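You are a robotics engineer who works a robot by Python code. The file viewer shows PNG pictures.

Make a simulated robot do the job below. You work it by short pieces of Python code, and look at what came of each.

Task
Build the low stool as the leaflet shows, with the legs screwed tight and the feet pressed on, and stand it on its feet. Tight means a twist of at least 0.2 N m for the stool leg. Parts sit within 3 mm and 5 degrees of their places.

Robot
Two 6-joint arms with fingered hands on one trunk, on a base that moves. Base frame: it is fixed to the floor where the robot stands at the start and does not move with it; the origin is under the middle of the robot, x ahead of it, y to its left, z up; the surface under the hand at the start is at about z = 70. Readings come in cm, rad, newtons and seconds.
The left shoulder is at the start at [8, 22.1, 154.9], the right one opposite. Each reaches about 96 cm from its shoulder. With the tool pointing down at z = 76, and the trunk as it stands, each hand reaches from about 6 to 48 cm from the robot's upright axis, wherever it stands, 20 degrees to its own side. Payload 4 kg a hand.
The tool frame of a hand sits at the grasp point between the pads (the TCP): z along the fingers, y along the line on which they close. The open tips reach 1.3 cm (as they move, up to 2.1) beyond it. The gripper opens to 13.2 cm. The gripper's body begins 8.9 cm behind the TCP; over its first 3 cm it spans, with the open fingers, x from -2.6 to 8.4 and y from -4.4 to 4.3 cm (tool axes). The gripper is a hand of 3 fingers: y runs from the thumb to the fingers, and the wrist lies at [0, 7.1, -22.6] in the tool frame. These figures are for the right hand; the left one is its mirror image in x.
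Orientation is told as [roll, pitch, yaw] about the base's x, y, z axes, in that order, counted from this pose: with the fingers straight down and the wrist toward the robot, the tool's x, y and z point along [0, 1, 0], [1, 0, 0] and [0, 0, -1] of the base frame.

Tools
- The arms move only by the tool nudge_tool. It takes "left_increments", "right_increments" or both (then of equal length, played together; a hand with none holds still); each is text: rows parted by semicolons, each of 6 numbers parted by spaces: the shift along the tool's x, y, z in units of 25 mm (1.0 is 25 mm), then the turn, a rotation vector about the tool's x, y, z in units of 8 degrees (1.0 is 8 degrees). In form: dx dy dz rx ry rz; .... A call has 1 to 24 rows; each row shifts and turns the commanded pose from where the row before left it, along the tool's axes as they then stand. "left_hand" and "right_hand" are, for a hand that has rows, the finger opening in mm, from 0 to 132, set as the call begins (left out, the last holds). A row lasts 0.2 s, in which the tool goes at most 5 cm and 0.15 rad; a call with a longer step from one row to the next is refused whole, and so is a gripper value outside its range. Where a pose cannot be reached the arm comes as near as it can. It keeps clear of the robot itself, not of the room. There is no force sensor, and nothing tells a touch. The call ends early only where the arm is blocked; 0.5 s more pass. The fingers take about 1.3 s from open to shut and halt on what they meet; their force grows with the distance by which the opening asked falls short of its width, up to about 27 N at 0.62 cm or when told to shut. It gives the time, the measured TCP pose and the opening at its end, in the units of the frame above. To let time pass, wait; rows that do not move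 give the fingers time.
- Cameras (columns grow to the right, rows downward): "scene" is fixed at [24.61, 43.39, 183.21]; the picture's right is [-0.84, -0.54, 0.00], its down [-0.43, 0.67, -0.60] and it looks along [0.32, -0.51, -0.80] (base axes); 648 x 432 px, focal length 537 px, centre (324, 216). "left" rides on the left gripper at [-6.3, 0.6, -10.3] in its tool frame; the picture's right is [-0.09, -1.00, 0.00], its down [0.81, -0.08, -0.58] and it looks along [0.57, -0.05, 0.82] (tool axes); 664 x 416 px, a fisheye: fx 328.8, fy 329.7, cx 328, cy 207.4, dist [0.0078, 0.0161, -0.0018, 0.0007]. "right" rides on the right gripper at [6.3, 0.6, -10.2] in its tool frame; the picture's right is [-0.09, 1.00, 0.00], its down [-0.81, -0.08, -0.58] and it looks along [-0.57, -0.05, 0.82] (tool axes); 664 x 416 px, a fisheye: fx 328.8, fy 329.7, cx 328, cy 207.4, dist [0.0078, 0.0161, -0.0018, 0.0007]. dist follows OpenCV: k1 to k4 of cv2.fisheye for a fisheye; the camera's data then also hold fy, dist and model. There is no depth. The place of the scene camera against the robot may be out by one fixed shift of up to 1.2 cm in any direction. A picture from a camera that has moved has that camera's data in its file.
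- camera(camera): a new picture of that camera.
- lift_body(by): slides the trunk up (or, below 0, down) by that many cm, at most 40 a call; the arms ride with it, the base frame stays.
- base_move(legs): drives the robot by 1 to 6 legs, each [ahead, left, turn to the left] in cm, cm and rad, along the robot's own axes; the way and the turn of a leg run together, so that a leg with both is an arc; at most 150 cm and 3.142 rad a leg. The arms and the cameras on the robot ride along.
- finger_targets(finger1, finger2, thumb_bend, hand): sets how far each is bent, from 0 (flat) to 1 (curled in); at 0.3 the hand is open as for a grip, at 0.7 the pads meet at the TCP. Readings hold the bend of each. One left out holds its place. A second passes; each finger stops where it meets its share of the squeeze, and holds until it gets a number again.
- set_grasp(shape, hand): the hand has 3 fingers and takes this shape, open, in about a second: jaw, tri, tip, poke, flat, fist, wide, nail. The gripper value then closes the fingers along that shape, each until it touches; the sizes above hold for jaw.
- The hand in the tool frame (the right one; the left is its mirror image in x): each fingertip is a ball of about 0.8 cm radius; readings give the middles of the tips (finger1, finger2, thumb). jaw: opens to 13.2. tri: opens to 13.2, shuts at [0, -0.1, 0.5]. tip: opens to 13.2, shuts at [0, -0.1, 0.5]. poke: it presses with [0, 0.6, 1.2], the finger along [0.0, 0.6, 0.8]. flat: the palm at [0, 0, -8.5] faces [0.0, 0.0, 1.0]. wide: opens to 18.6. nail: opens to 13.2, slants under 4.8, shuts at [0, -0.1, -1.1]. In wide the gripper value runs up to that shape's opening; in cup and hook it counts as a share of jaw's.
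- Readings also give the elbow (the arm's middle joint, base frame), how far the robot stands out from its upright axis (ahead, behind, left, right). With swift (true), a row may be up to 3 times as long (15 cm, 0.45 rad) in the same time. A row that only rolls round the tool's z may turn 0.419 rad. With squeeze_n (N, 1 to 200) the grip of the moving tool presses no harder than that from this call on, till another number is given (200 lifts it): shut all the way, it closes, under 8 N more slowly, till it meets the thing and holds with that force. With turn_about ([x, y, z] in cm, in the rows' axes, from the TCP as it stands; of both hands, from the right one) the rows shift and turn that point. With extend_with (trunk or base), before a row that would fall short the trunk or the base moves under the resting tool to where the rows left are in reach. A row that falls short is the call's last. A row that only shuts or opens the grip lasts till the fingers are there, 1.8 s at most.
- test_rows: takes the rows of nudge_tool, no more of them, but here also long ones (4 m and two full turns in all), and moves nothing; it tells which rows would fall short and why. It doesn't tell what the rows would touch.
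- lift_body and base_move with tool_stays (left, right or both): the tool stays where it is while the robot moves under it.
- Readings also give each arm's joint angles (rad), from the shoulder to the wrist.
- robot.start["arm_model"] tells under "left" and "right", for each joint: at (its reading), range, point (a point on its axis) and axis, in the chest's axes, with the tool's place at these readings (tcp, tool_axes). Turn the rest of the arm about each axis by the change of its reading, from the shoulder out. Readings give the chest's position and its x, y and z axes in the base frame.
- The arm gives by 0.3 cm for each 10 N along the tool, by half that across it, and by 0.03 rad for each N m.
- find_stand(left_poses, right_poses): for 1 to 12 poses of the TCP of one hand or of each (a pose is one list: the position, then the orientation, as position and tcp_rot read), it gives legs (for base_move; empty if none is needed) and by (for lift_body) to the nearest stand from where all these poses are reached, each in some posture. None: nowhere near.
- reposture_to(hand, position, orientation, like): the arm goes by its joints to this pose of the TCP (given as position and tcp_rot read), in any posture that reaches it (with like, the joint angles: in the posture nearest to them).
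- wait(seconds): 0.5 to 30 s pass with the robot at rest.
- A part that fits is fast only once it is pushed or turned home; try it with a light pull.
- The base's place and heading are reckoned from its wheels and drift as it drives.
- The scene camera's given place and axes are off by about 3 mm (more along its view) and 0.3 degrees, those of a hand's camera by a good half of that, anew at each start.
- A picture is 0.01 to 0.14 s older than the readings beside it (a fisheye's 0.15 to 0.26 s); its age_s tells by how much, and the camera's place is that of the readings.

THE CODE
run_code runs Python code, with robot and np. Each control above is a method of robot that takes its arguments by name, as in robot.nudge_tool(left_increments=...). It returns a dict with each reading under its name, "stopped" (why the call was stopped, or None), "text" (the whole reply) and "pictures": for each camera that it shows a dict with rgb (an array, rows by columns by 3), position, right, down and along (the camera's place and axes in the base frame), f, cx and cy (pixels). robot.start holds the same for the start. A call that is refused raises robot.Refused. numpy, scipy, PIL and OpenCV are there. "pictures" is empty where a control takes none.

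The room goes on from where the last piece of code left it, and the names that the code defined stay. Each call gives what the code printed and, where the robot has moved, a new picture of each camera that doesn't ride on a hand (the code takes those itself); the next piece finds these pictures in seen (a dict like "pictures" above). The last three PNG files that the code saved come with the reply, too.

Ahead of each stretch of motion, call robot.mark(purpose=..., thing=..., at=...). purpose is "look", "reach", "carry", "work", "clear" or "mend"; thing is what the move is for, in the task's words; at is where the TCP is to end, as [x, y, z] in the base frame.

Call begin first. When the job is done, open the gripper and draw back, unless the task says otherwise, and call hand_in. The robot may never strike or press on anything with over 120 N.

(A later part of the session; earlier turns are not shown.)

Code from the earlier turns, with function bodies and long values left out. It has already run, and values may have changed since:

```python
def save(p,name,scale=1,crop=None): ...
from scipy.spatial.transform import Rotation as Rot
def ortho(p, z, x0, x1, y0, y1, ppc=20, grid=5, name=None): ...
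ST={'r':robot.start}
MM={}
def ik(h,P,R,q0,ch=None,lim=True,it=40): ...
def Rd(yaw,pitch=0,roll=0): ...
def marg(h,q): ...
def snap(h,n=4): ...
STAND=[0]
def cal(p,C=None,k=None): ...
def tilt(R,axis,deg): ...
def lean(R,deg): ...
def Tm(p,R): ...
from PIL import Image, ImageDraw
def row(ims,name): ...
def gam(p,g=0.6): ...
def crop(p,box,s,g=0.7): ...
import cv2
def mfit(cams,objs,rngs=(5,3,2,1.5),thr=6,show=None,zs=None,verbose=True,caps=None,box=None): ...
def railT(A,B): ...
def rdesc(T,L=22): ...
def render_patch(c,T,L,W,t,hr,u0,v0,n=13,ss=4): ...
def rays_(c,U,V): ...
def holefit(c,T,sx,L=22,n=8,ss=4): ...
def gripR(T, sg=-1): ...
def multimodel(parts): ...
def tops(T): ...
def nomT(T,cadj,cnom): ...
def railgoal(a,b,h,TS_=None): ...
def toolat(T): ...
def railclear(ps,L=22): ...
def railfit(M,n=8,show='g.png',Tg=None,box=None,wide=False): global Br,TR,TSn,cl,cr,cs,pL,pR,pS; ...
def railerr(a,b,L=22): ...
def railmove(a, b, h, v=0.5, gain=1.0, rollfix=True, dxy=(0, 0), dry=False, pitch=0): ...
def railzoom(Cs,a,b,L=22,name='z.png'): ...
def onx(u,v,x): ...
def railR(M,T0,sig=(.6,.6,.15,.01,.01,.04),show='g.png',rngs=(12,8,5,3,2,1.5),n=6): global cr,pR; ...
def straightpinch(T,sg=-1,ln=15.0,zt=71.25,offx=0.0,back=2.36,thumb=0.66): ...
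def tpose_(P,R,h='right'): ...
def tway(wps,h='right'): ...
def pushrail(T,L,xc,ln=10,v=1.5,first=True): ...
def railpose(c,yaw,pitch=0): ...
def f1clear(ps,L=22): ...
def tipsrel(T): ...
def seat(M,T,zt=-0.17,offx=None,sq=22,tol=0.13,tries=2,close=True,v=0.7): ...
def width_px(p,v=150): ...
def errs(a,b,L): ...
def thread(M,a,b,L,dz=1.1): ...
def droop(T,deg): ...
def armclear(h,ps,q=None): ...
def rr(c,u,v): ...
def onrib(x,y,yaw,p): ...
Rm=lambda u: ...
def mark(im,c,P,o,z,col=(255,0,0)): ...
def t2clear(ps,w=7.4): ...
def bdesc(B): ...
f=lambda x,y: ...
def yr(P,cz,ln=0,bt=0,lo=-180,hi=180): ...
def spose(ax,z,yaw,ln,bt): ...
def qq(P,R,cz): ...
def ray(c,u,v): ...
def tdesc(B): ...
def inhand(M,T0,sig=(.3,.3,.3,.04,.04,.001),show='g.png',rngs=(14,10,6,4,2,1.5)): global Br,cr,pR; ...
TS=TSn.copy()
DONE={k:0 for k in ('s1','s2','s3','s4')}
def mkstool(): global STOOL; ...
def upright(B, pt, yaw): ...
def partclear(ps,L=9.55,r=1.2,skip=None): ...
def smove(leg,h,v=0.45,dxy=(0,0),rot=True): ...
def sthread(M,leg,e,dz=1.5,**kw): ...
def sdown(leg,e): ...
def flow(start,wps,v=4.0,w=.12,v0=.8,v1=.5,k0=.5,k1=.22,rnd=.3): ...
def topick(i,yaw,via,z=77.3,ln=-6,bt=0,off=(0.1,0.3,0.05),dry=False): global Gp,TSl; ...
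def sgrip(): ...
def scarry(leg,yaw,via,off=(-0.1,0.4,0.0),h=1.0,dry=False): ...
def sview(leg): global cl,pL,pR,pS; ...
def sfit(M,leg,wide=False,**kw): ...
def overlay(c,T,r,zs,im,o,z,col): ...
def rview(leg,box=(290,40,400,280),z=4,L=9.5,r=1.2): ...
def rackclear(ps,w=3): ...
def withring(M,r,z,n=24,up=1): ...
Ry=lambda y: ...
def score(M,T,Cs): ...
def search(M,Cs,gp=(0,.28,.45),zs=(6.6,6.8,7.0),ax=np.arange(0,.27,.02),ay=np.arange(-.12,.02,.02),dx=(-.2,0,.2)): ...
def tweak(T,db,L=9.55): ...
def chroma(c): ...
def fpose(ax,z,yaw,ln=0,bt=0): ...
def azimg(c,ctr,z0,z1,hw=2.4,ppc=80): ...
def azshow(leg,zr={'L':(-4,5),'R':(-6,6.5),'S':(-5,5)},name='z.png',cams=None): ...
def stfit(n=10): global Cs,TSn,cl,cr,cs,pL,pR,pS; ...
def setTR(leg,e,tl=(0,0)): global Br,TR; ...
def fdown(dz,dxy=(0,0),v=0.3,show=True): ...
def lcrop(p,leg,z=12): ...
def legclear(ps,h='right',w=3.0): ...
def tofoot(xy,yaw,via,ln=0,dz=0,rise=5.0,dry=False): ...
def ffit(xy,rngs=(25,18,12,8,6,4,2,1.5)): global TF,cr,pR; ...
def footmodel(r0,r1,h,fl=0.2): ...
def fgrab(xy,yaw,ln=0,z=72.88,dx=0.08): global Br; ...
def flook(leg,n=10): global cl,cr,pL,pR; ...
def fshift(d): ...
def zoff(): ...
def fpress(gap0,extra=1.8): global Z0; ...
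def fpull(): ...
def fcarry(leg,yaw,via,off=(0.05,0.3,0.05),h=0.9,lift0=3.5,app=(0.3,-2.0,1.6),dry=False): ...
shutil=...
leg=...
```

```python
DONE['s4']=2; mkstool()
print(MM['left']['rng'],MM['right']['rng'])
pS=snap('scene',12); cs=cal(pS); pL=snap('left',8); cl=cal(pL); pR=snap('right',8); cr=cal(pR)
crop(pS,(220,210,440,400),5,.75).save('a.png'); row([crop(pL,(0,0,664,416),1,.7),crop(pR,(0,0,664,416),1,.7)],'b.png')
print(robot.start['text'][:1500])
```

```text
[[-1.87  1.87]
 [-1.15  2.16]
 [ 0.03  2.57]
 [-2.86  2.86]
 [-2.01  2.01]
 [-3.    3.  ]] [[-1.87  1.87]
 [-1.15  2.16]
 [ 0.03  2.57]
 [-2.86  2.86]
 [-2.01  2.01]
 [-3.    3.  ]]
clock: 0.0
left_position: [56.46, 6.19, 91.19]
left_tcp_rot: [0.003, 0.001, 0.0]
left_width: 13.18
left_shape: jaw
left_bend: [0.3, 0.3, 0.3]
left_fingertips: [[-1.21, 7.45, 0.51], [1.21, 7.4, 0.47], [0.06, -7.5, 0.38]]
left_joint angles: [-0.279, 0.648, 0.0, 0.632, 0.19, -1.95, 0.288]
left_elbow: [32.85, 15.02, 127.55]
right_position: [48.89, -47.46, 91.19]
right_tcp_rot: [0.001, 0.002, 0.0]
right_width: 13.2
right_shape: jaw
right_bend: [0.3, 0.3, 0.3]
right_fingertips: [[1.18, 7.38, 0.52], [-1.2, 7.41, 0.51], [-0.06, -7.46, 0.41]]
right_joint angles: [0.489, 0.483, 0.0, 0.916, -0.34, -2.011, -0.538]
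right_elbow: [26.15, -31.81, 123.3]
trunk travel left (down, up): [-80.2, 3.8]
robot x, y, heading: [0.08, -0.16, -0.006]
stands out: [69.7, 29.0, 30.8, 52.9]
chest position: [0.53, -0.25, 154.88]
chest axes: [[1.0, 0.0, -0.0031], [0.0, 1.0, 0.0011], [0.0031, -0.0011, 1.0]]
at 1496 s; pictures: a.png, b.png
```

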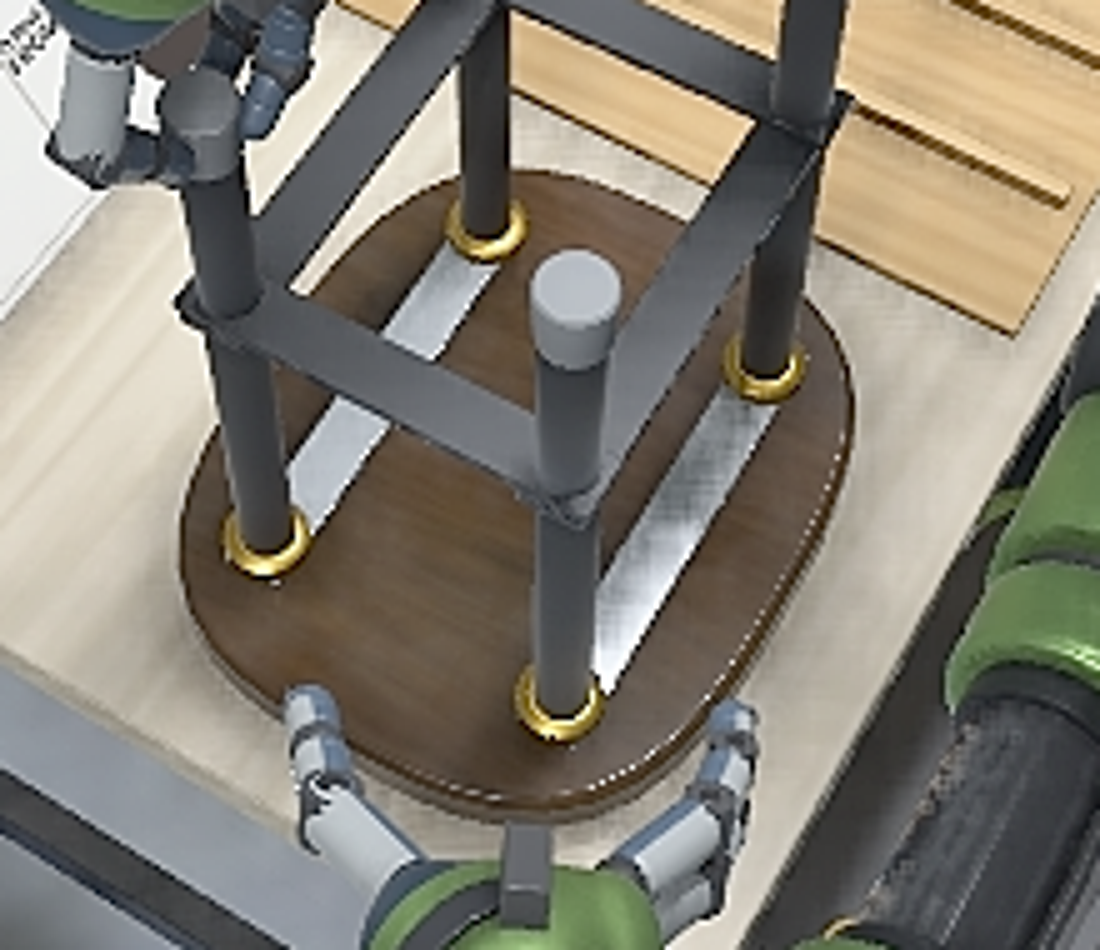

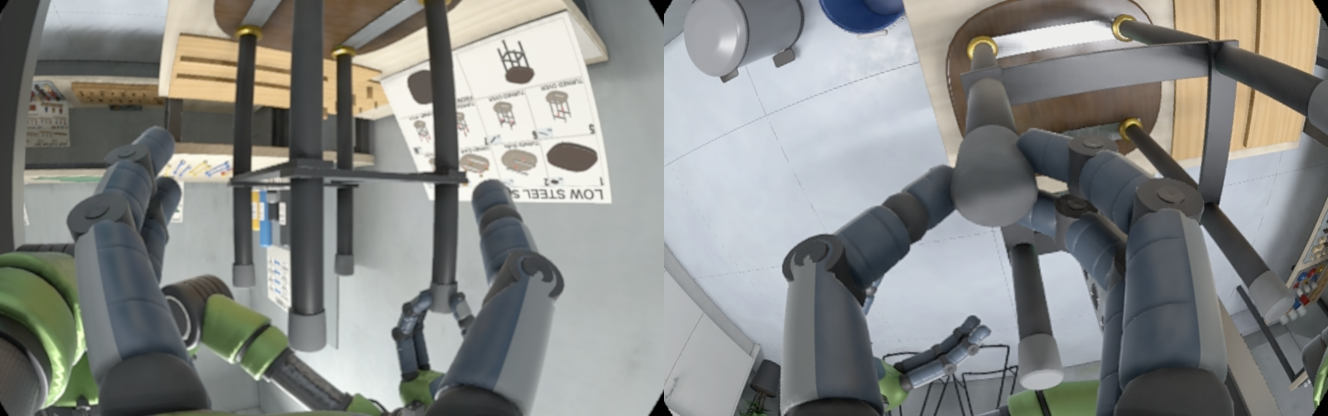

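```python
a=ortho(gam(cs,.75),72.9,36,76,-28,16,ppc=20); b=ortho(gam(cs,.75),70.0,30,90,-62,20,ppc=11)
TS0=TS.copy(); TS0[:3,3]=[TS[0,3],TS[1,3],70.0]; TS0[:3,:3]=Rot.from_euler('z',np.arctan2(TS[1,0],TS[0,0])).as_matrix()
def outline(a_=13.25,b_=15.0,n=3.0,N=120):
    t_=np.linspace(0,2*np.pi,N,endpoint=False); return np.c_[a_*np.sign(np.cos(t_))*np.abs(np.cos(t_))**(2/n),b_*np.sign(np.sin(t_))*np.abs(np.sin(t_))**(2/n)]
for p in outline():
    X=TS0@[p[0],p[1],2.9,1]; cv2.circle(a,(int((16-X[1])*20),int((76-X[0])*20)),1,(0,255,0),-1)
row([Image.fromarray(a),Image.fromarray(b)],'a.png'); print(TS0)
```

```text
[[ 1.   -0.04  0.   55.53]
 [ 0.04  1.    0.   -6.58]
 [ 0.    0.    1.   70.  ]
 [ 0.    0.    0.    1.  ]]
at 1496 s; pictures: a.png
```

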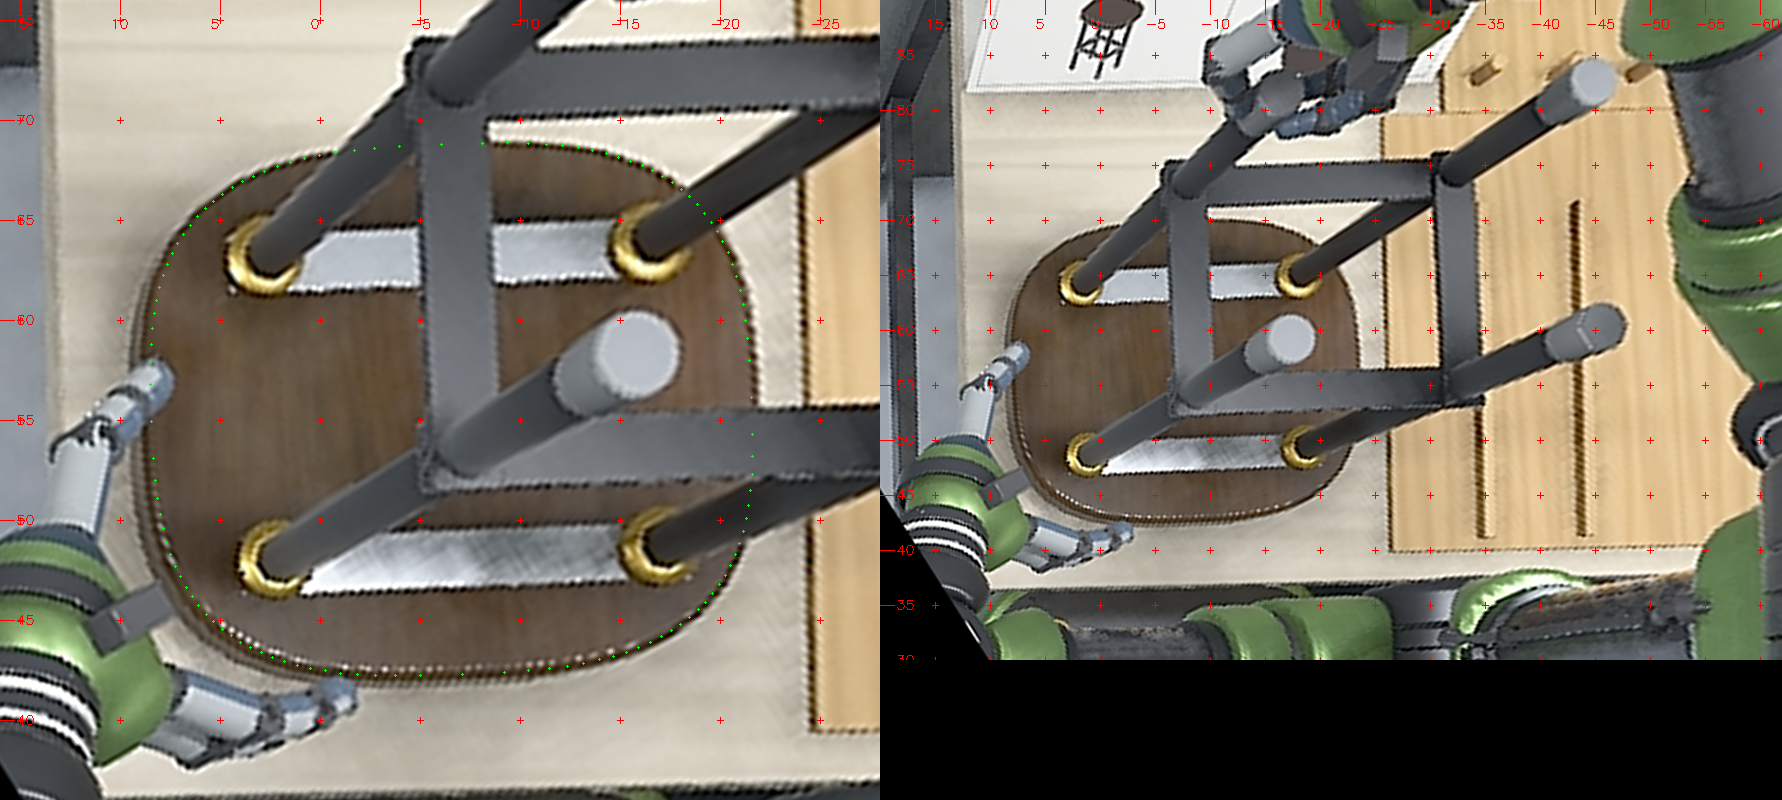

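```python
import itertools,time
Rx=lambda d: Rot.from_euler('x',d,degrees=True).as_matrix()
Rz=lambda d: Rot.from_euler('z',d,degrees=True).as_matrix()
BB=15.1
def tip1(th,yp,x=55.5):   # about the -y rim; yp: where that rim stood
    R=Rx(th)
    if th<=90: return Tm(np.array([x,yp,70.])-R@[0,-BB,0],R)
    return Tm(np.array([x,yp-3,70.])-R@[0,-BB,3],R)
def tip2(th,yf,zf=70.8,x=55.5):   # about the lower feet
    R=Rx(th); return Tm(np.array([x,yf,zf])-R@[0,-10.9,37.6],R)
def rimgrip(s,f,gx=0,gy=11.8,end=1):
    z=np.array([np.sin(np.radians(s)),-end*np.cos(np.radians(s)),0]); y=np.array([0,0,-f*1.]); R=np.c_[np.cross(y,z),y,z]
    return Tm(np.array([gx,end*gy,1.5])-0.45*z,R)
def PR(T): return (T[:3,3].copy(),T[:3,:3].copy())
def seeds(h,P,R,ch):
    c,C=ch; w=C.T@(np.asarray(P)+R@np.array([0,7.1,-22.6])-c); s=MM[h]['pt'][1]; az=np.arctan2(w[1]-s[1],w[0]-s[0]); out=[]
    for q3,q4,q5 in itertools.product((-1.5,0,1.5),(-1,1),(-2,0,2)):
        q,e=ik(h,P,R,[az if h=='left' else -az,.5,1.4,q3,q4,q5],ch,lim=False,it=25)
        if e<.05:
            q[[3,5]]=(q[[3,5]]+np.pi)%(2*np.pi)-np.pi
            if q[2]>0 and not any(np.abs(q-o).max()<.05 for o in out): out.append(q)
        if len(out)>=2: break
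    return out
def follow(h,ps,ch,q0=None):
    best=(-9,None,None)
    for q in (seeds(h,*ps[0],ch if not isinstance(ch,list) else ch[0]) if q0 is None else [q0]):
        Q=[]; m=9; j=None
        for i,(P,R) in enumerate(ps):
            q,e=ik(h,P,R,q,ch if not isinstance(ch,list) else ch[i],lim=False); Q.append(q); mm=marg(h,q)
            v=min(mm.min(),abs(q[4])+.05) if e<.1 else -1
            if v<m: m=v; j=(i,int(np.argmin(mm)) if v==mm.min() else 'sing' if e<.1 else 'far')
        if m>best[0]: best=(m,j,np.array(Q))
    return best
CH=lambda bx,by,cz,yaw=0:(np.array([bx+.45,by+.4,cz]),Rz(yaw))
t0=time.time(); res=[]
for f,s in itertools.product((1,-1),(0,25,50)):
    G=rimgrip(s,f); ps=[PR(tip1(th,-10)@G) for th in (0,15,30,45,60,75,90)]+[PR(tip1(90,yp)@G) for yp in (0,9.5)]
    for bx,by,cz in itertools.product((5,19.6),(-24.8,-10),(115,128,140)):
        m,j,Q=follow('left',ps,CH(bx,by,cz)); res.append((m,f,s,bx,by,cz,j,Q))
res.sort(key=lambda r:-r[0])
for r in res[:24]: print('%.2f'%r[0],r[1:7],r[7][0],r[7][-1])
print(time.time()-t0)
```

```text
0.13 (-1, 50, 5, -10, 140, (6, 4)) [ 0.66  0.09  0.8   1.08 -1.01 -2.03] [-0.44 -0.26  2.2  -0.98 -1.51 -0.97]
0.06 (1, 50, 5, -10, 128, (8, 2)) [ 0.66  0.18  0.58  2.21 -1.93  0.8 ] [ 0.1  -0.16  2.5   0.77 -1.55  1.46]
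0.06 (-1, 50, 5, -24.8, 128, (5, 2)) [ 0.94  0.17  1.12  0.88 -1.44 -1.83] [ 0.12 -0.16  2.5  -0.61 -1.44 -1.58]
0.06 (-1, 50, 19.6, -24.8, 140, (6, 4)) [ 1.28  0.25  0.58  0.8  -1.36 -2.38] [ 0.3  -0.78  2.49 -0.64 -0.83 -1.32]
-0.00 (-1, 50, 5, -10, 128, (6, 4)) [ 0.66 -0.13  1.46  0.9  -1.25 -1.62] [-0.44 -0.09  2.44 -1.   -1.74 -1.31]
-0.08 (1, 50, 5, -10, 115, (8, 2)) [ 0.66 -0.12  1.41 -0.85  1.59 -1.92] [ 0.1   0.24  2.64 -2.31  1.92 -1.29]
-0.08 (1, 50, 5, -24.8, 115, (6, 2)) [ 0.94  0.19  1.06 -0.91  1.83 -1.78] [ 0.61  0.32  2.49 -1.88  2.01 -1.45]
-0.11 (-1, 50, 5, -24.8, 115, (5, 4)) [ 0.94  0.1   1.59  0.88 -1.7  -1.52] [ 0.12  0.24  2.64 -0.64 -1.88 -1.89]
-0.15 (-1, 25, 5, -24.8, 128, (6, 4)) [ 0.89  0.58  0.47  0.76 -1.54 -2.24] [ 0.09  0.17  2.36 -0.71 -1.93 -1.97]
-0.16 (-1, 50, 5, -10, 115, (4, 4)) [ 0.66 -0.18  1.9   0.85 -1.5  -1.32] [-0.44  0.28  2.57 -1.13 -1.98 -1.76]
-0.19 (-1, 50, 19.6, -10, 140, (6, 4)) [ 1.08 -0.18  1.1   0.89 -1.3  -2.21] [-0.85 -0.62  2.43 -1.09 -1.79 -0.65]
-0.25 (1, 25, 5, -10, 115, (8, 4)) [ 0.66  0.16  1.09 -0.93  1.94 -1.68] [ 0.07  0.54  2.41 -2.12  2.25 -0.86]
-0.25 (1, 50, 19.6, -10, 128, (8, 2)) [ 1.08 -0.13  0.96  2.02 -2.15  1.04] [ 0.23 -0.67  2.81  0.87 -1.49  1.24]
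-0.25 (-1, 50, 19.6, -24.8, 128, (5, 2)) [ 1.28 -0.02  1.35  0.79 -1.71 -2.02] [ 0.29 -0.66  2.81 -0.5  -1.21 -1.59]
-0.27 (-1, 25, 5, -10, 128, (6, 4)) [ 0.66  0.15  1.14  0.84 -1.56 -1.92] [-0.34  0.21  2.3  -0.98 -2.11 -1.77]
-0.27 (-1, 50, 19.6, -10, 128, (6, 4)) [ 1.08 -0.37  1.66  0.84 -1.54 -1.92] [-0.85 -0.46  2.72 -1.22 -1.97 -1.09]
-0.33 (-1, 25, 19.6, -24.8, 128, (6, 4)) [ 1.15  0.23  1.04  0.65 -1.86 -2.29] [ 0.17 -0.17  2.77 -0.68 -1.95 -2.05]
-0.34 (-1, 25, 19.6, -10, 140, (6, 4)) [ 0.95  0.08  0.82  0.73 -1.46 -2.39] [-0.57 -0.36  2.47 -0.91 -2.   -1.28]
-0.37 (1, 25, 19.6, -10, 128, (0, 4)) [ 0.95  0.17  0.6  -1.31  2.38 -2.07] [ 0.13 -0.17  2.77 -2.26  2.06 -1.21]
-0.39 (1, 0, 5, -10, 115, (8, 4)) [ 0.57  0.56  0.48  2.05 -2.32  1.44] [ 0.06  0.71  2.08  1.23 -2.39  2.62]
-0.41 (-1, 50, 19.6, -10, 115, (3, 2)) [ 1.08 -0.45  2.1   0.87 -1.78 -1.64] [-0.85  0.11  2.92 -1.61 -2.1  -1.93]
-0.42 (1, 25, 19.6, -24.8, 115, (6, 4)) [ 1.15  0.25  0.97 -0.93  2.33 -1.39] [ 0.76  0.48  2.64 -1.29  2.34 -0.64]
-0.43 (1, 25, 19.6, -10, 115, (7, 4)) [ 0.95 -0.13  1.42 -0.91  2.13 -1.46] [ 0.13  0.47  2.84 -1.74  2.38 -0.39]
-0.44 (1, 0, 19.6, -10, 115, (8, 4)) [ 0.78  0.1   1.18  2.27 -2.35  1.86] [ 0.09  0.58  2.55  1.64 -2.45  3.12]
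14.816314935684204
at 1496 s; pictures: none, as the robot has not moved
```

```python
t0=time.time(); res=[]
for f,s in itertools.product((1,-1),(50,65,80)):
    G=rimgrip(s,f,gy=12.2); ps=[PR(tip1(th,-10)@G) for th in (0,22,45,68,90)]+[PR(tip1(90,yp)@G) for yp in (0,9.5)]
    for bx,by,cz in itertools.product((-8,0,8),(-24.8,-15,-5),(122,130,138)):
        m,j,Q=follow('left',ps,CH(bx,by,cz)); res.append((m,f,s,bx,by,cz,j,Q))
res.sort(key=lambda r:-r[0])
for r in res[:30]: print('%.2f'%r[0],r[1:7],r[7][0],r[7][-1])
print(time.time()-t0); resL=res
print(MM['left']['pt'],MM['left'].keys())
```

```text
0.53 (-1, 80, -8, -15, 130, (6, 2)) [ 0.4   0.01  1.25  0.78 -0.63 -1.07] [-0.2  -0.1   2.04 -1.15 -1.02 -0.65]
0.51 (-1, 80, 0, -24.8, 138, (3, 2)) [ 0.76  0.12  0.84  1.16 -0.74 -1.76] [ 0.13 -0.35  2.03 -1.19 -0.63 -0.49]
0.50 (-1, 80, -8, -15, 138, (0, 'sing')) [ 0.4   0.17  0.77  1.24 -0.45 -1.6 ] [-0.2  -0.13  1.83 -1.3  -0.94 -0.39]
0.50 (-1, 80, -8, -24.8, 130, (3, 2)) [ 0.62  0.15  1.08  0.9  -0.77 -1.32] [ 0.09 -0.11  2.05 -0.93 -0.79 -0.83]
0.47 (-1, 80, 0, -15, 138, (4, 4)) [ 0.51 -0.06  1.05  1.15 -0.56 -1.57] [-0.26 -0.34  2.01 -1.34 -1.   -0.33]
0.44 (-1, 65, -8, -15, 138, (0, 2)) [ 0.51  0.36  0.47  1.29 -0.7  -1.94] [-0.19 -0.06  1.94 -1.01 -1.12 -0.84]
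0.43 (-1, 65, -8, -24.8, 130, (3, 2)) [ 0.7   0.32  0.84  0.98 -0.99 -1.64] [ 0.09 -0.01  2.12 -0.72 -1.08 -1.23]
0.43 (-1, 65, -8, -15, 130, (4, 4)) [ 0.51  0.13  1.11  0.93 -0.89 -1.44] [-0.19  0.    2.11 -0.93 -1.25 -1.05]
0.43 (-1, 80, -8, -5, 130, (4, 4)) [ 0.11 -0.06  1.33  0.5  -0.47 -0.64] [-0.47 -0.01  1.94 -1.29 -1.26 -0.55]
0.40 (-1, 65, 0, -24.8, 138, (3, 2)) [ 0.83  0.35  0.5   1.14 -0.93 -2.04] [ 0.12 -0.29  2.15 -0.81 -0.87 -1.03]
0.40 (-1, 80, -8, -5, 122, (4, 4)) [ 0.11 -0.13  1.64  0.35 -0.69 -0.46] [-0.47  0.07  2.1  -1.23 -1.33 -0.79]
0.39 (-1, 65, -8, -5, 138, (4, 4)) [ 0.27  0.18  0.76  1.23 -0.55 -1.68] [-0.45  0.02  1.84 -1.13 -1.33 -0.71]
0.38 (-1, 65, 0, -15, 138, (4, 4)) [ 0.63  0.08  0.89  1.12 -0.84 -1.81] [-0.25 -0.27  2.13 -1.05 -1.16 -0.79]
0.38 (-1, 80, 8, -24.8, 138, (3, 2)) [ 0.95 -0.04  1.04  1.09 -0.89 -1.81] [ 0.18 -0.58  2.16 -1.28 -0.54 -0.38]
0.37 (-1, 80, -8, -15, 122, (6, 2)) [ 0.4  -0.06  1.57  0.6  -0.82 -0.83] [-0.2  -0.01  2.2  -1.04 -1.14 -0.9 ]
0.36 (1, 50, -8, -5, 122, (6, 2)) [ 0.37  0.3   0.64  2.4  -1.64  0.79] [-0.07  0.28  2.2   0.65 -1.58  1.63]
0.35 (1, 80, -8, -24.8, 122, (4, 2)) [ 0.62  0.3   0.66 -0.58  1.5  -2.52] [ 0.48  0.08  2.1  -1.91  1.34 -2.36]
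0.34 (-1, 80, -8, -24.8, 138, (0, 2)) [ 0.62  0.41  0.38  1.42 -0.59 -1.97] [ 0.09 -0.14  1.85 -1.17 -0.67 -0.52]
0.34 (-1, 80, -8, -24.8, 122, (3, 2)) [ 0.62  0.07  1.42  0.74 -0.95 -1.07] [ 0.09 -0.02  2.21 -0.78 -0.95 -1.07]
0.34 (-1, 80, 0, -15, 130, (6, 2)) [ 0.51 -0.19  1.45  0.83 -0.71 -1.18] [-0.26 -0.31  2.23 -1.2  -1.07 -0.6 ]
0.33 (-1, 65, -8, -15, 122, (6, 2)) [ 0.51  0.05  1.44  0.79 -1.06 -1.2 ] [-0.19  0.13  2.23 -0.88 -1.41 -1.25]
0.32 (-1, 80, 0, -5, 138, (4, 4)) [ 0.15 -0.14  1.14  1.03 -0.29 -1.23] [-0.59 -0.22  1.92 -1.4  -1.32 -0.28]
0.32 (-1, 65, -8, -5, 130, (4, 4)) [ 0.27  0.02  1.24  0.85 -0.72 -1.21] [-0.45  0.08  2.01 -1.09 -1.44 -0.92]
0.31 (1, 65, -8, -15, 122, (5, 2)) [ 0.51  0.27  0.7   2.47 -1.56  0.73] [ 0.21  0.13  2.23  0.9  -1.42  1.24]
0.31 (-1, 65, -8, -24.8, 122, (3, 2)) [ 0.7   0.21  1.24  0.85 -1.17 -1.37] [ 0.09  0.11  2.25 -0.65 -1.27 -1.4 ]
0.30 (-1, 80, 0, -24.8, 130, (3, 2)) [ 0.76 -0.03  1.3   0.91 -0.89 -1.4 ] [ 0.12 -0.33  2.24 -0.93 -0.75 -0.82]
0.30 (-1, 80, -8, -5, 138, (0, 'sing')) [ 0.11  0.08  0.89  1.07 -0.25 -1.25] [-0.47 -0.04  1.74 -1.37 -1.2  -0.31]
0.29 (-1, 80, 0, -5, 130, (4, 4)) [ 0.15 -0.27  1.52  0.56 -0.47 -0.72] [-0.59 -0.19  2.13 -1.34 -1.37 -0.52]
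0.28 (-1, 80, 8, -15, 138, (4, 4)) [ 0.69 -0.23  1.21  1.15 -0.69 -1.69] [-0.38 -0.55  2.15 -1.4  -1.09 -0.22]
0.27 (-1, 50, -8, -5, 138, (4, 4)) [ 0.37  0.43  0.34  1.3  -0.77 -2.06] [-0.42  0.13  1.87 -0.97 -1.52 -1.02]
21.948884963989258
[[  7.49  22.27  10.37]
 [  7.52  22.26   0.01]
 [ 32.28  15.15 -27.5 ]
 [ 41.33  12.55 -34.25]
 [ 62.77   6.4  -40.85]
 [ 58.3    6.4  -46.23]] dict_keys(['at', 'rng', 'pt', 'ax', 'tcp', 'R'])
at 1496 s; pictures: none, as the robot has not moved
```

```python
t0=time.time(); res=[]
RC=np.array([0,9.5,24.5,1])
def ringpose(T,R,tz=-2.3): return ((T@RC)[:3]-R@[0,0,tz],R)
Ts1=[tip1(th,-10) for th in (45,68,90)]+[tip1(90,0),tip1(90,9.5)]
stands=list(itertools.product((-6,0,6),(-20,-12,-5),(134,140,146)))
L1={}
for st in stands:
    G=rimgrip(47,-1,gy=11.7); ps=[PR(tip1(th,-10)@G) for th in (0,22,45,68,90)]+[PR(tip1(90,yp)@G) for yp in (0,9.5)]
    L1[st]=follow('left',ps,CH(*st)); best=(-9,)
    for bt,ln in itertools.product((0,20,35),(0,-20)):
        R=tilt(lean(Rd(-88),ln),[0,1,0],bt); m,j,Q=follow('right',[ringpose(T,R) for T in Ts1],CH(*st))
        if m>best[0]: best=(m,bt,ln,j)
    print(st,'L %.2f'%L1[st][0],L1[st][1],'R %.2f'%best[0],best[1:])
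print(time.time()-t0)
```

```text
(-6, -20, 134) L -9.00 None R 0.56 (35, -20, (2, 4))
(-6, -20, 140) L -9.00 None R 0.64 (35, -20, (2, 4))
(-6, -20, 146) L -9.00 None R 0.74 (35, 0, (2, 4))
(-6, -12, 134) L 0.22 (4, 4) R 0.42 (35, -20, (2, 4))
(-6, -12, 140) L -9.00 None R 0.49 (35, 0, (2, 4))
(-6, -12, 146) L -9.00 None R 0.61 (35, 0, (2, 4))
(-6, -5, 134) L 0.16 (4, 4) R 0.31 (35, -20, (2, 4))
(-6, -5, 140) L -9.00 None R 0.40 (35, 0, (2, 4))
(-6, -5, 146) L -9.00 None R 0.51 (35, 0, (2, 4))
(0, -20, 134) L 0.23 (4, 4) R 0.43 (35, -20, (1, 2))
(0, -20, 140) L -9.00 None R 0.54 (35, -20, (1, 2))
(0, -20, 146) L -9.00 None R 0.67 (35, -20, (1, 2))
(0, -12, 134) L 0.13 (4, 4) R 0.36 (35, -20, (2, 4))
(0, -12, 140) L 0.21 (4, 4) R 0.45 (35, 0, (2, 4))
(0, -12, 146) L -9.00 None R 0.57 (35, 0, (2, 4))
(0, -5, 134) L 0.07 (4, 4) R 0.23 (35, -20, (2, 4))
(0, -5, 140) L 0.14 (4, 4) R 0.33 (35, 0, (2, 4))
(0, -5, 146) L -9.00 None R 0.44 (35, 0, (2, 4))
(6, -20, 134) L 0.14 (4, 4) R 0.28 (20, -20, (2, 4))
(6, -20, 140) L -9.00 None R 0.37 (35, -20, (1, 2))
(6, -20, 146) L -9.00 None R 0.51 (35, -20, (1, 2))
(6, -12, 134) L 0.03 (4, 4) R 0.25 (35, -20, (1, 2))
(6, -12, 140) L 0.11 (4, 4) R 0.36 (35, -20, (0, 2))
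(6, -12, 146) L -9.00 None R 0.43 (35, -20, (2, 4))
(6, -5, 134) L -0.03 (4, 4) R 0.16 (35, 0, (2, 4))
(6, -5, 140) L 0.04 (4, 4) R 0.27 (35, 0, (2, 4))
(6, -5, 146) L -9.00 None R 0.39 (35, 0, (2, 4))
14.809187173843384
at 1496 s; pictures: none, as the robot has not moved
```

```python
t0=time.time(); res=[]
Ts2=[tip2(th,-27.7) for th in (95,115,135,155,180)]; Tend=Ts2[-1]
def sh(T,d): T=T.copy(); T[:3,3]+=d; return T
Tc=[sh(Tend,[0,dy,2]) for dy in (0,16,32)]
for st in itertools.product((-6,0,6),(-20,),(134,142,150)):
    out=[]
    for f,s in itertools.product((-1,1),(30,47,62)):
        G=rimgrip(s,f,gy=11.7); m,j,Q=follow('right',[PR(T@G) for T in Ts2],CH(*st)); m2=follow('right',[PR(T@G) for T in Tc],CH(*st),Q[-1])[0] if Q is not None else -9
        out.append('%d/%d %.2f %.2f'%(f,s,m,m2))
    oL=[]
    for f,s in itertools.product((-1,1),(30,47,62)):
        G=rimgrip(s,f,gy=11.7,end=-1); oL.append('%d/%d %.2f'%(f,s,follow('left',[PR(T@G) for T in Tc],CH(*st))[0]))
    print(st,' | '.join(out)); print('      L',' | '.join(oL))
print(time.time()-t0)
```

```text
(-6, -20, 134) -1/30 0.44 0.48 | -1/47 0.40 0.44 | -1/62 0.38 -0.05 | 1/30 -0.20 0.05 | 1/47 -0.02 0.20 | 1/62 0.14 0.32
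      L -1/30 0.59 | -1/47 0.60 | -1/62 -1.16 | 1/30 0.10 | 1/47 0.26 | 1/62 0.32
(-6, -20, 142) -1/30 0.28 0.32 | -1/47 0.53 0.29 | -1/62 0.42 -0.12 | 1/30 -9.00 -9.00 | 1/47 0.18 0.35 | 1/62 0.30 0.47
      L -1/30 0.44 | -1/47 0.45 | -1/62 -1.04 | 1/30 0.23 | 1/47 0.41 | 1/62 0.46
(-6, -20, 150) -1/30 0.05 0.13 | -1/47 0.39 0.20 | -1/62 0.18 -0.16 | 1/30 -9.00 -9.00 | 1/47 -9.00 -9.00 | 1/62 -9.00 -9.00
      L -1/30 0.26 | -1/47 0.32 | -1/62 -0.96 | 1/30 0.37 | 1/47 0.57 | 1/62 0.65
(0, -20, 134) -1/30 0.33 0.46 | -1/47 0.23 0.42 | -1/62 0.22 -0.18 | 1/30 -0.30 -0.04 | 1/47 -0.11 0.12 | 1/62 0.04 0.16
      L -1/30 0.57 | -1/47 0.54 | -1/62 -1.17 | 1/30 0.02 | 1/47 0.19 | 1/62 0.15
(0, -20, 142) -1/30 0.27 0.31 | -1/47 0.37 0.26 | -1/62 0.38 -0.21 | 1/30 -0.08 0.08 | 1/47 0.09 0.26 | 1/62 0.15 0.32
      L -1/30 0.42 | -1/47 0.37 | -1/62 -1.06 | 1/30 0.15 | 1/47 0.35 | 1/62 0.31
(0, -20, 150) -1/30 0.09 0.14 | -1/47 0.36 0.17 | -1/62 0.14 -0.23 | 1/30 -9.00 -9.00 | 1/47 0.22 0.41 | 1/62 -9.00 -9.00
      L -1/30 0.26 | -1/47 0.26 | -1/62 -0.99 | 1/30 0.29 | 1/47 0.51 | 1/62 0.51
(6, -20, 134) -1/30 0.15 0.42 | -1/47 0.07 0.35 | -1/62 0.08 -0.36 | 1/30 -0.40 -0.13 | 1/47 -0.19 0.03 | 1/62 -0.13 0.01
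      L -1/30 0.52 | -1/47 0.37 | -1/62 -1.18 | 1/30 -0.06 | 1/47 0.09 | 1/62 0.00
(6, -20, 142) -1/30 0.22 0.26 | -1/47 0.22 0.20 | -1/62 0.26 -0.33 | 1/30 -0.14 -0.01 | 1/47 0.00 0.18 | 1/62 0.00 0.19
      L -1/30 0.37 | -1/47 0.23 | -1/62 -1.09 | 1/30 0.07 | 1/47 0.25 | 1/62 0.18
(6, -20, 150) -1/30 0.06 0.10 | -1/47 0.30 0.13 | -1/62 0.01 -0.32 | 1/30 0.04 0.13 | 1/47 0.16 0.33 | 1/62 0.18 0.40
      L -1/30 0.21 | -1/47 0.15 | -1/62 -1.03 | 1/30 0.21 | 1/47 0.44 | 1/62 0.39
7.511236667633057
at 1496 s; pictures: none, as the robot has not moved
```

```python
import inspect
print(ST['r']['text'])
sc=snap('scene'); save(sc,'s.png',2)
l=snap('left'); save(l,'l.png',2)
r_=snap('right'); save(r_,'r.png',2)
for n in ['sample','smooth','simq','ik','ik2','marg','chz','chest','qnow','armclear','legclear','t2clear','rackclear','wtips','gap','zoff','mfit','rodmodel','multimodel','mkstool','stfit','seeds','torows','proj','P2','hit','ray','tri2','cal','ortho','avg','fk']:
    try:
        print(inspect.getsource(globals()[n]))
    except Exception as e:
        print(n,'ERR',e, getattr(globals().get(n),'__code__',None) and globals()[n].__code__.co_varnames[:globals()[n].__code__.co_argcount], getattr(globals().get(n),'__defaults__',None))
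print(BB,RC,TS0,STAND)
```

```text
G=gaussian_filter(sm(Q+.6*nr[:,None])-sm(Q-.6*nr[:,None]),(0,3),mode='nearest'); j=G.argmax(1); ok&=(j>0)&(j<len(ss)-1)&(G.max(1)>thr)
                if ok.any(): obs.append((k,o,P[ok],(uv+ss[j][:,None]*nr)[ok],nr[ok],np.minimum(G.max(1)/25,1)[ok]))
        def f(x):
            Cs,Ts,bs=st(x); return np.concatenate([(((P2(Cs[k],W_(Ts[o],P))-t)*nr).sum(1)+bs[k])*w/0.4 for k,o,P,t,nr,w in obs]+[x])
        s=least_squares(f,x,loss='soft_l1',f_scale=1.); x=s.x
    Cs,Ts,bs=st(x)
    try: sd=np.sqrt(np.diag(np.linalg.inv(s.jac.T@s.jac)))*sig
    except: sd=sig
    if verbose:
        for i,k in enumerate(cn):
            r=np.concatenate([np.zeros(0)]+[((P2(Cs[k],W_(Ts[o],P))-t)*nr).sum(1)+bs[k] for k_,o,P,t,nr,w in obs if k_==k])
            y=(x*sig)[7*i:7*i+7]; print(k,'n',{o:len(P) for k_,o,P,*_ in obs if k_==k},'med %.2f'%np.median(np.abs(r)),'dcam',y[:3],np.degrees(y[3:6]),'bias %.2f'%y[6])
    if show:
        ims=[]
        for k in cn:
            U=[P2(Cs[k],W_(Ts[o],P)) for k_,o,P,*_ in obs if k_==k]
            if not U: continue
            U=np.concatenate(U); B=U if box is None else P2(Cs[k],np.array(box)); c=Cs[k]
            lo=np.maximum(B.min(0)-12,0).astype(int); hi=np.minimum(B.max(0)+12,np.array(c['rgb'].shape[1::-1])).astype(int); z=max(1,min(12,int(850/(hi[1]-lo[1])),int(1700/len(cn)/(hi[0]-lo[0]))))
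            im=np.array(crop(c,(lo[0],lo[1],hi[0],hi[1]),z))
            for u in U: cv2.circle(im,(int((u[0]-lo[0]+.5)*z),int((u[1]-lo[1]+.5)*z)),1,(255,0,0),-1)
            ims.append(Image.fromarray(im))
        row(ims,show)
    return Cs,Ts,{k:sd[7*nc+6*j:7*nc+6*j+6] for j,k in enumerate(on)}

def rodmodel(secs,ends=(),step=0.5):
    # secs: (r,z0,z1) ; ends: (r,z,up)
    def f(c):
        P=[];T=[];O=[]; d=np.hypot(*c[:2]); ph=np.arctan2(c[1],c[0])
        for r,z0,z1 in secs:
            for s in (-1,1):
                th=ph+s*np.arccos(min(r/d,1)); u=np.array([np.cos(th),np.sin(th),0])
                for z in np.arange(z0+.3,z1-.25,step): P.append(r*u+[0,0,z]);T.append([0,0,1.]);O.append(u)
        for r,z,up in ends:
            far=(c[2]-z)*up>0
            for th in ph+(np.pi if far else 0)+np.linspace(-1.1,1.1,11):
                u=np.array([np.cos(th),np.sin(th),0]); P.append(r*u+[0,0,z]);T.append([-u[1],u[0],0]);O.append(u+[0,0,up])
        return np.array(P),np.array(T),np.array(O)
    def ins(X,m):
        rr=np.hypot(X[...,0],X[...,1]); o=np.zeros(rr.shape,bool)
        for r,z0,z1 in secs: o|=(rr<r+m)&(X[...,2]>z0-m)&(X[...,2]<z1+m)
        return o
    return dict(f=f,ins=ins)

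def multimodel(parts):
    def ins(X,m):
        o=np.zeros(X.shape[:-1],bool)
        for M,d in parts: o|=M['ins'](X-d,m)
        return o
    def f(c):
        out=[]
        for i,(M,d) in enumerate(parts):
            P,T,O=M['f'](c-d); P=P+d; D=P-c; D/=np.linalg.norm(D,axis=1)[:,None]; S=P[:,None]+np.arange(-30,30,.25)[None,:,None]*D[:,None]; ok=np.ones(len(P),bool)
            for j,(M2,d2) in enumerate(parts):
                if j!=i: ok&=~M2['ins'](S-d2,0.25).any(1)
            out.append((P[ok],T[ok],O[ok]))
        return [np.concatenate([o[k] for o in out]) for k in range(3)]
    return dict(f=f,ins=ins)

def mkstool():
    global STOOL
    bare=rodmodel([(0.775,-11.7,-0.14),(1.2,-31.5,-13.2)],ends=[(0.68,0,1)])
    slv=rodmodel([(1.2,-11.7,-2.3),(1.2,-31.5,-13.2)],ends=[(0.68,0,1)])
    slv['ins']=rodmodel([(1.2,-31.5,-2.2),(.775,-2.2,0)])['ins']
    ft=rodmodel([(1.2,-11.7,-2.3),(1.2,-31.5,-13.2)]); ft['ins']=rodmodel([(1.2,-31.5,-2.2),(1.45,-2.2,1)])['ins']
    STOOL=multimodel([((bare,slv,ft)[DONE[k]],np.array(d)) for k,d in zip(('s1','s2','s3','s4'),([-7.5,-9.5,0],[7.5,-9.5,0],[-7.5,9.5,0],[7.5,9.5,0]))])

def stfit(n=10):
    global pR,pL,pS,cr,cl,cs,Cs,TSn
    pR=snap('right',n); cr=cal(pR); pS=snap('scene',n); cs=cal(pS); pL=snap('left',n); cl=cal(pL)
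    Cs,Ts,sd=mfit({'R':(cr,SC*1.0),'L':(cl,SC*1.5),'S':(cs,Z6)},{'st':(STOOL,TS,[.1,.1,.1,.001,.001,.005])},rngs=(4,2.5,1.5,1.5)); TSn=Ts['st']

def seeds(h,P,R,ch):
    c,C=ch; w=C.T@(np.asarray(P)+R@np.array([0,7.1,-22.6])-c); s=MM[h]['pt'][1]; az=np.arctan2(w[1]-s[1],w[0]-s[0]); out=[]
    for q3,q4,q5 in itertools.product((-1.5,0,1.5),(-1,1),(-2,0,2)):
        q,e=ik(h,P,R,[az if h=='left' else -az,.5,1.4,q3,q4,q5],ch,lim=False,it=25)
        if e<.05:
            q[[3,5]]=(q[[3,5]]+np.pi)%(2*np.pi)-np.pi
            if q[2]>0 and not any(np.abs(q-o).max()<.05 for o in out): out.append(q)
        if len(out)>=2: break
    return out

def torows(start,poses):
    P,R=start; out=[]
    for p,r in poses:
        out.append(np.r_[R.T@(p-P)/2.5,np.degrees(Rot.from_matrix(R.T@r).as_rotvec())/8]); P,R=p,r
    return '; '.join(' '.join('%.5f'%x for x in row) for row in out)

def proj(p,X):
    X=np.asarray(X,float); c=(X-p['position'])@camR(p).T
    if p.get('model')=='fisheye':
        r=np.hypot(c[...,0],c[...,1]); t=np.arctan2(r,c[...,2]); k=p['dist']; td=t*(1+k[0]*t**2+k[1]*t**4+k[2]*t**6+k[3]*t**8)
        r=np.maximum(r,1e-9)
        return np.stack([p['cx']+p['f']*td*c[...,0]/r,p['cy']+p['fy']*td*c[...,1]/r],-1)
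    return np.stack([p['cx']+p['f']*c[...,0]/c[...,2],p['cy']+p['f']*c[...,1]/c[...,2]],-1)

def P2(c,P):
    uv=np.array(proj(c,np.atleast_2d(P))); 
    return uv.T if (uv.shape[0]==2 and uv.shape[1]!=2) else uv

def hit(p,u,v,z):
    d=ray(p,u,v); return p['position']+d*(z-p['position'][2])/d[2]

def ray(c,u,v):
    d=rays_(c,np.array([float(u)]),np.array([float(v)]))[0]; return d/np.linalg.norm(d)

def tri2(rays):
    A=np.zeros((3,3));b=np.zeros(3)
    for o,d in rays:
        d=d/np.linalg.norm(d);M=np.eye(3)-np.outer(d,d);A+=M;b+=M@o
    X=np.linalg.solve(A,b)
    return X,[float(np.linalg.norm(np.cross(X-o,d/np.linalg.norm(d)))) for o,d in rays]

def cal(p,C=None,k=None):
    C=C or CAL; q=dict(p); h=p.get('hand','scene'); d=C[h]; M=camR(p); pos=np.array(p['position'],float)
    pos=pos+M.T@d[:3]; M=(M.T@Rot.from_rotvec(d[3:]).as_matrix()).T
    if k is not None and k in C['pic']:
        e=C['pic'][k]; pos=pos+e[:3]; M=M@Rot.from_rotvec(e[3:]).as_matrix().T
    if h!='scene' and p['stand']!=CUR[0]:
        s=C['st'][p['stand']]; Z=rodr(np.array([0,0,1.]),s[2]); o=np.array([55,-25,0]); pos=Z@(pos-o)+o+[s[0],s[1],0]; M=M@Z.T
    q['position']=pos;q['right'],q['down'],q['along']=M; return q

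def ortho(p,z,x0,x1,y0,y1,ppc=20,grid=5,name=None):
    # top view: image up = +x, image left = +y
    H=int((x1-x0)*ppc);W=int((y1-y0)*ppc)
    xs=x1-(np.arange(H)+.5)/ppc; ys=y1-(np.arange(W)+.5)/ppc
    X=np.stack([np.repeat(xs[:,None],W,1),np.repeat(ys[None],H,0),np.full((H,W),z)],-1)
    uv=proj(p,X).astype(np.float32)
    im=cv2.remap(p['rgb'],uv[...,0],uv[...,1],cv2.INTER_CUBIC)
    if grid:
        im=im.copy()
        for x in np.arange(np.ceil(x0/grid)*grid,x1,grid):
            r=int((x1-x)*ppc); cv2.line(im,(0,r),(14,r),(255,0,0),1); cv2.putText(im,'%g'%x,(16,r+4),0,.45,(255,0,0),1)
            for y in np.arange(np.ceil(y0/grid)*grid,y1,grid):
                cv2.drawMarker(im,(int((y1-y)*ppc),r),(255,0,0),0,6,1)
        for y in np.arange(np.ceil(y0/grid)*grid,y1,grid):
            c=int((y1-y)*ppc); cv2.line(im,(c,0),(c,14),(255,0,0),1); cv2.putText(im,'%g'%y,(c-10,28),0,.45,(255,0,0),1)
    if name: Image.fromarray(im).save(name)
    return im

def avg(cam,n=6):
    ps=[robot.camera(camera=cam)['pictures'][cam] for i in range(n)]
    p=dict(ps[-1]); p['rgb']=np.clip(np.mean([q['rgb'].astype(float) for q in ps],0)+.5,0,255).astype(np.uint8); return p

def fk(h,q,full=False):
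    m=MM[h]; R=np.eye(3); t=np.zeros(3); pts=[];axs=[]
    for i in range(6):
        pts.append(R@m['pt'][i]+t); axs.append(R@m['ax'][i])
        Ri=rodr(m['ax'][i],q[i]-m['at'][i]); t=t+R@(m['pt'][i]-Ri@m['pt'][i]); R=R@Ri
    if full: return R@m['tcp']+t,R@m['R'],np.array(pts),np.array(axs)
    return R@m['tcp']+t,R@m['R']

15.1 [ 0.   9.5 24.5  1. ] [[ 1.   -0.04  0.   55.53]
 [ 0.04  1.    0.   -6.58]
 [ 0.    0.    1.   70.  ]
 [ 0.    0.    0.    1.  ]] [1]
at 1496 s; pictures: s.png, l.png, r.png
```

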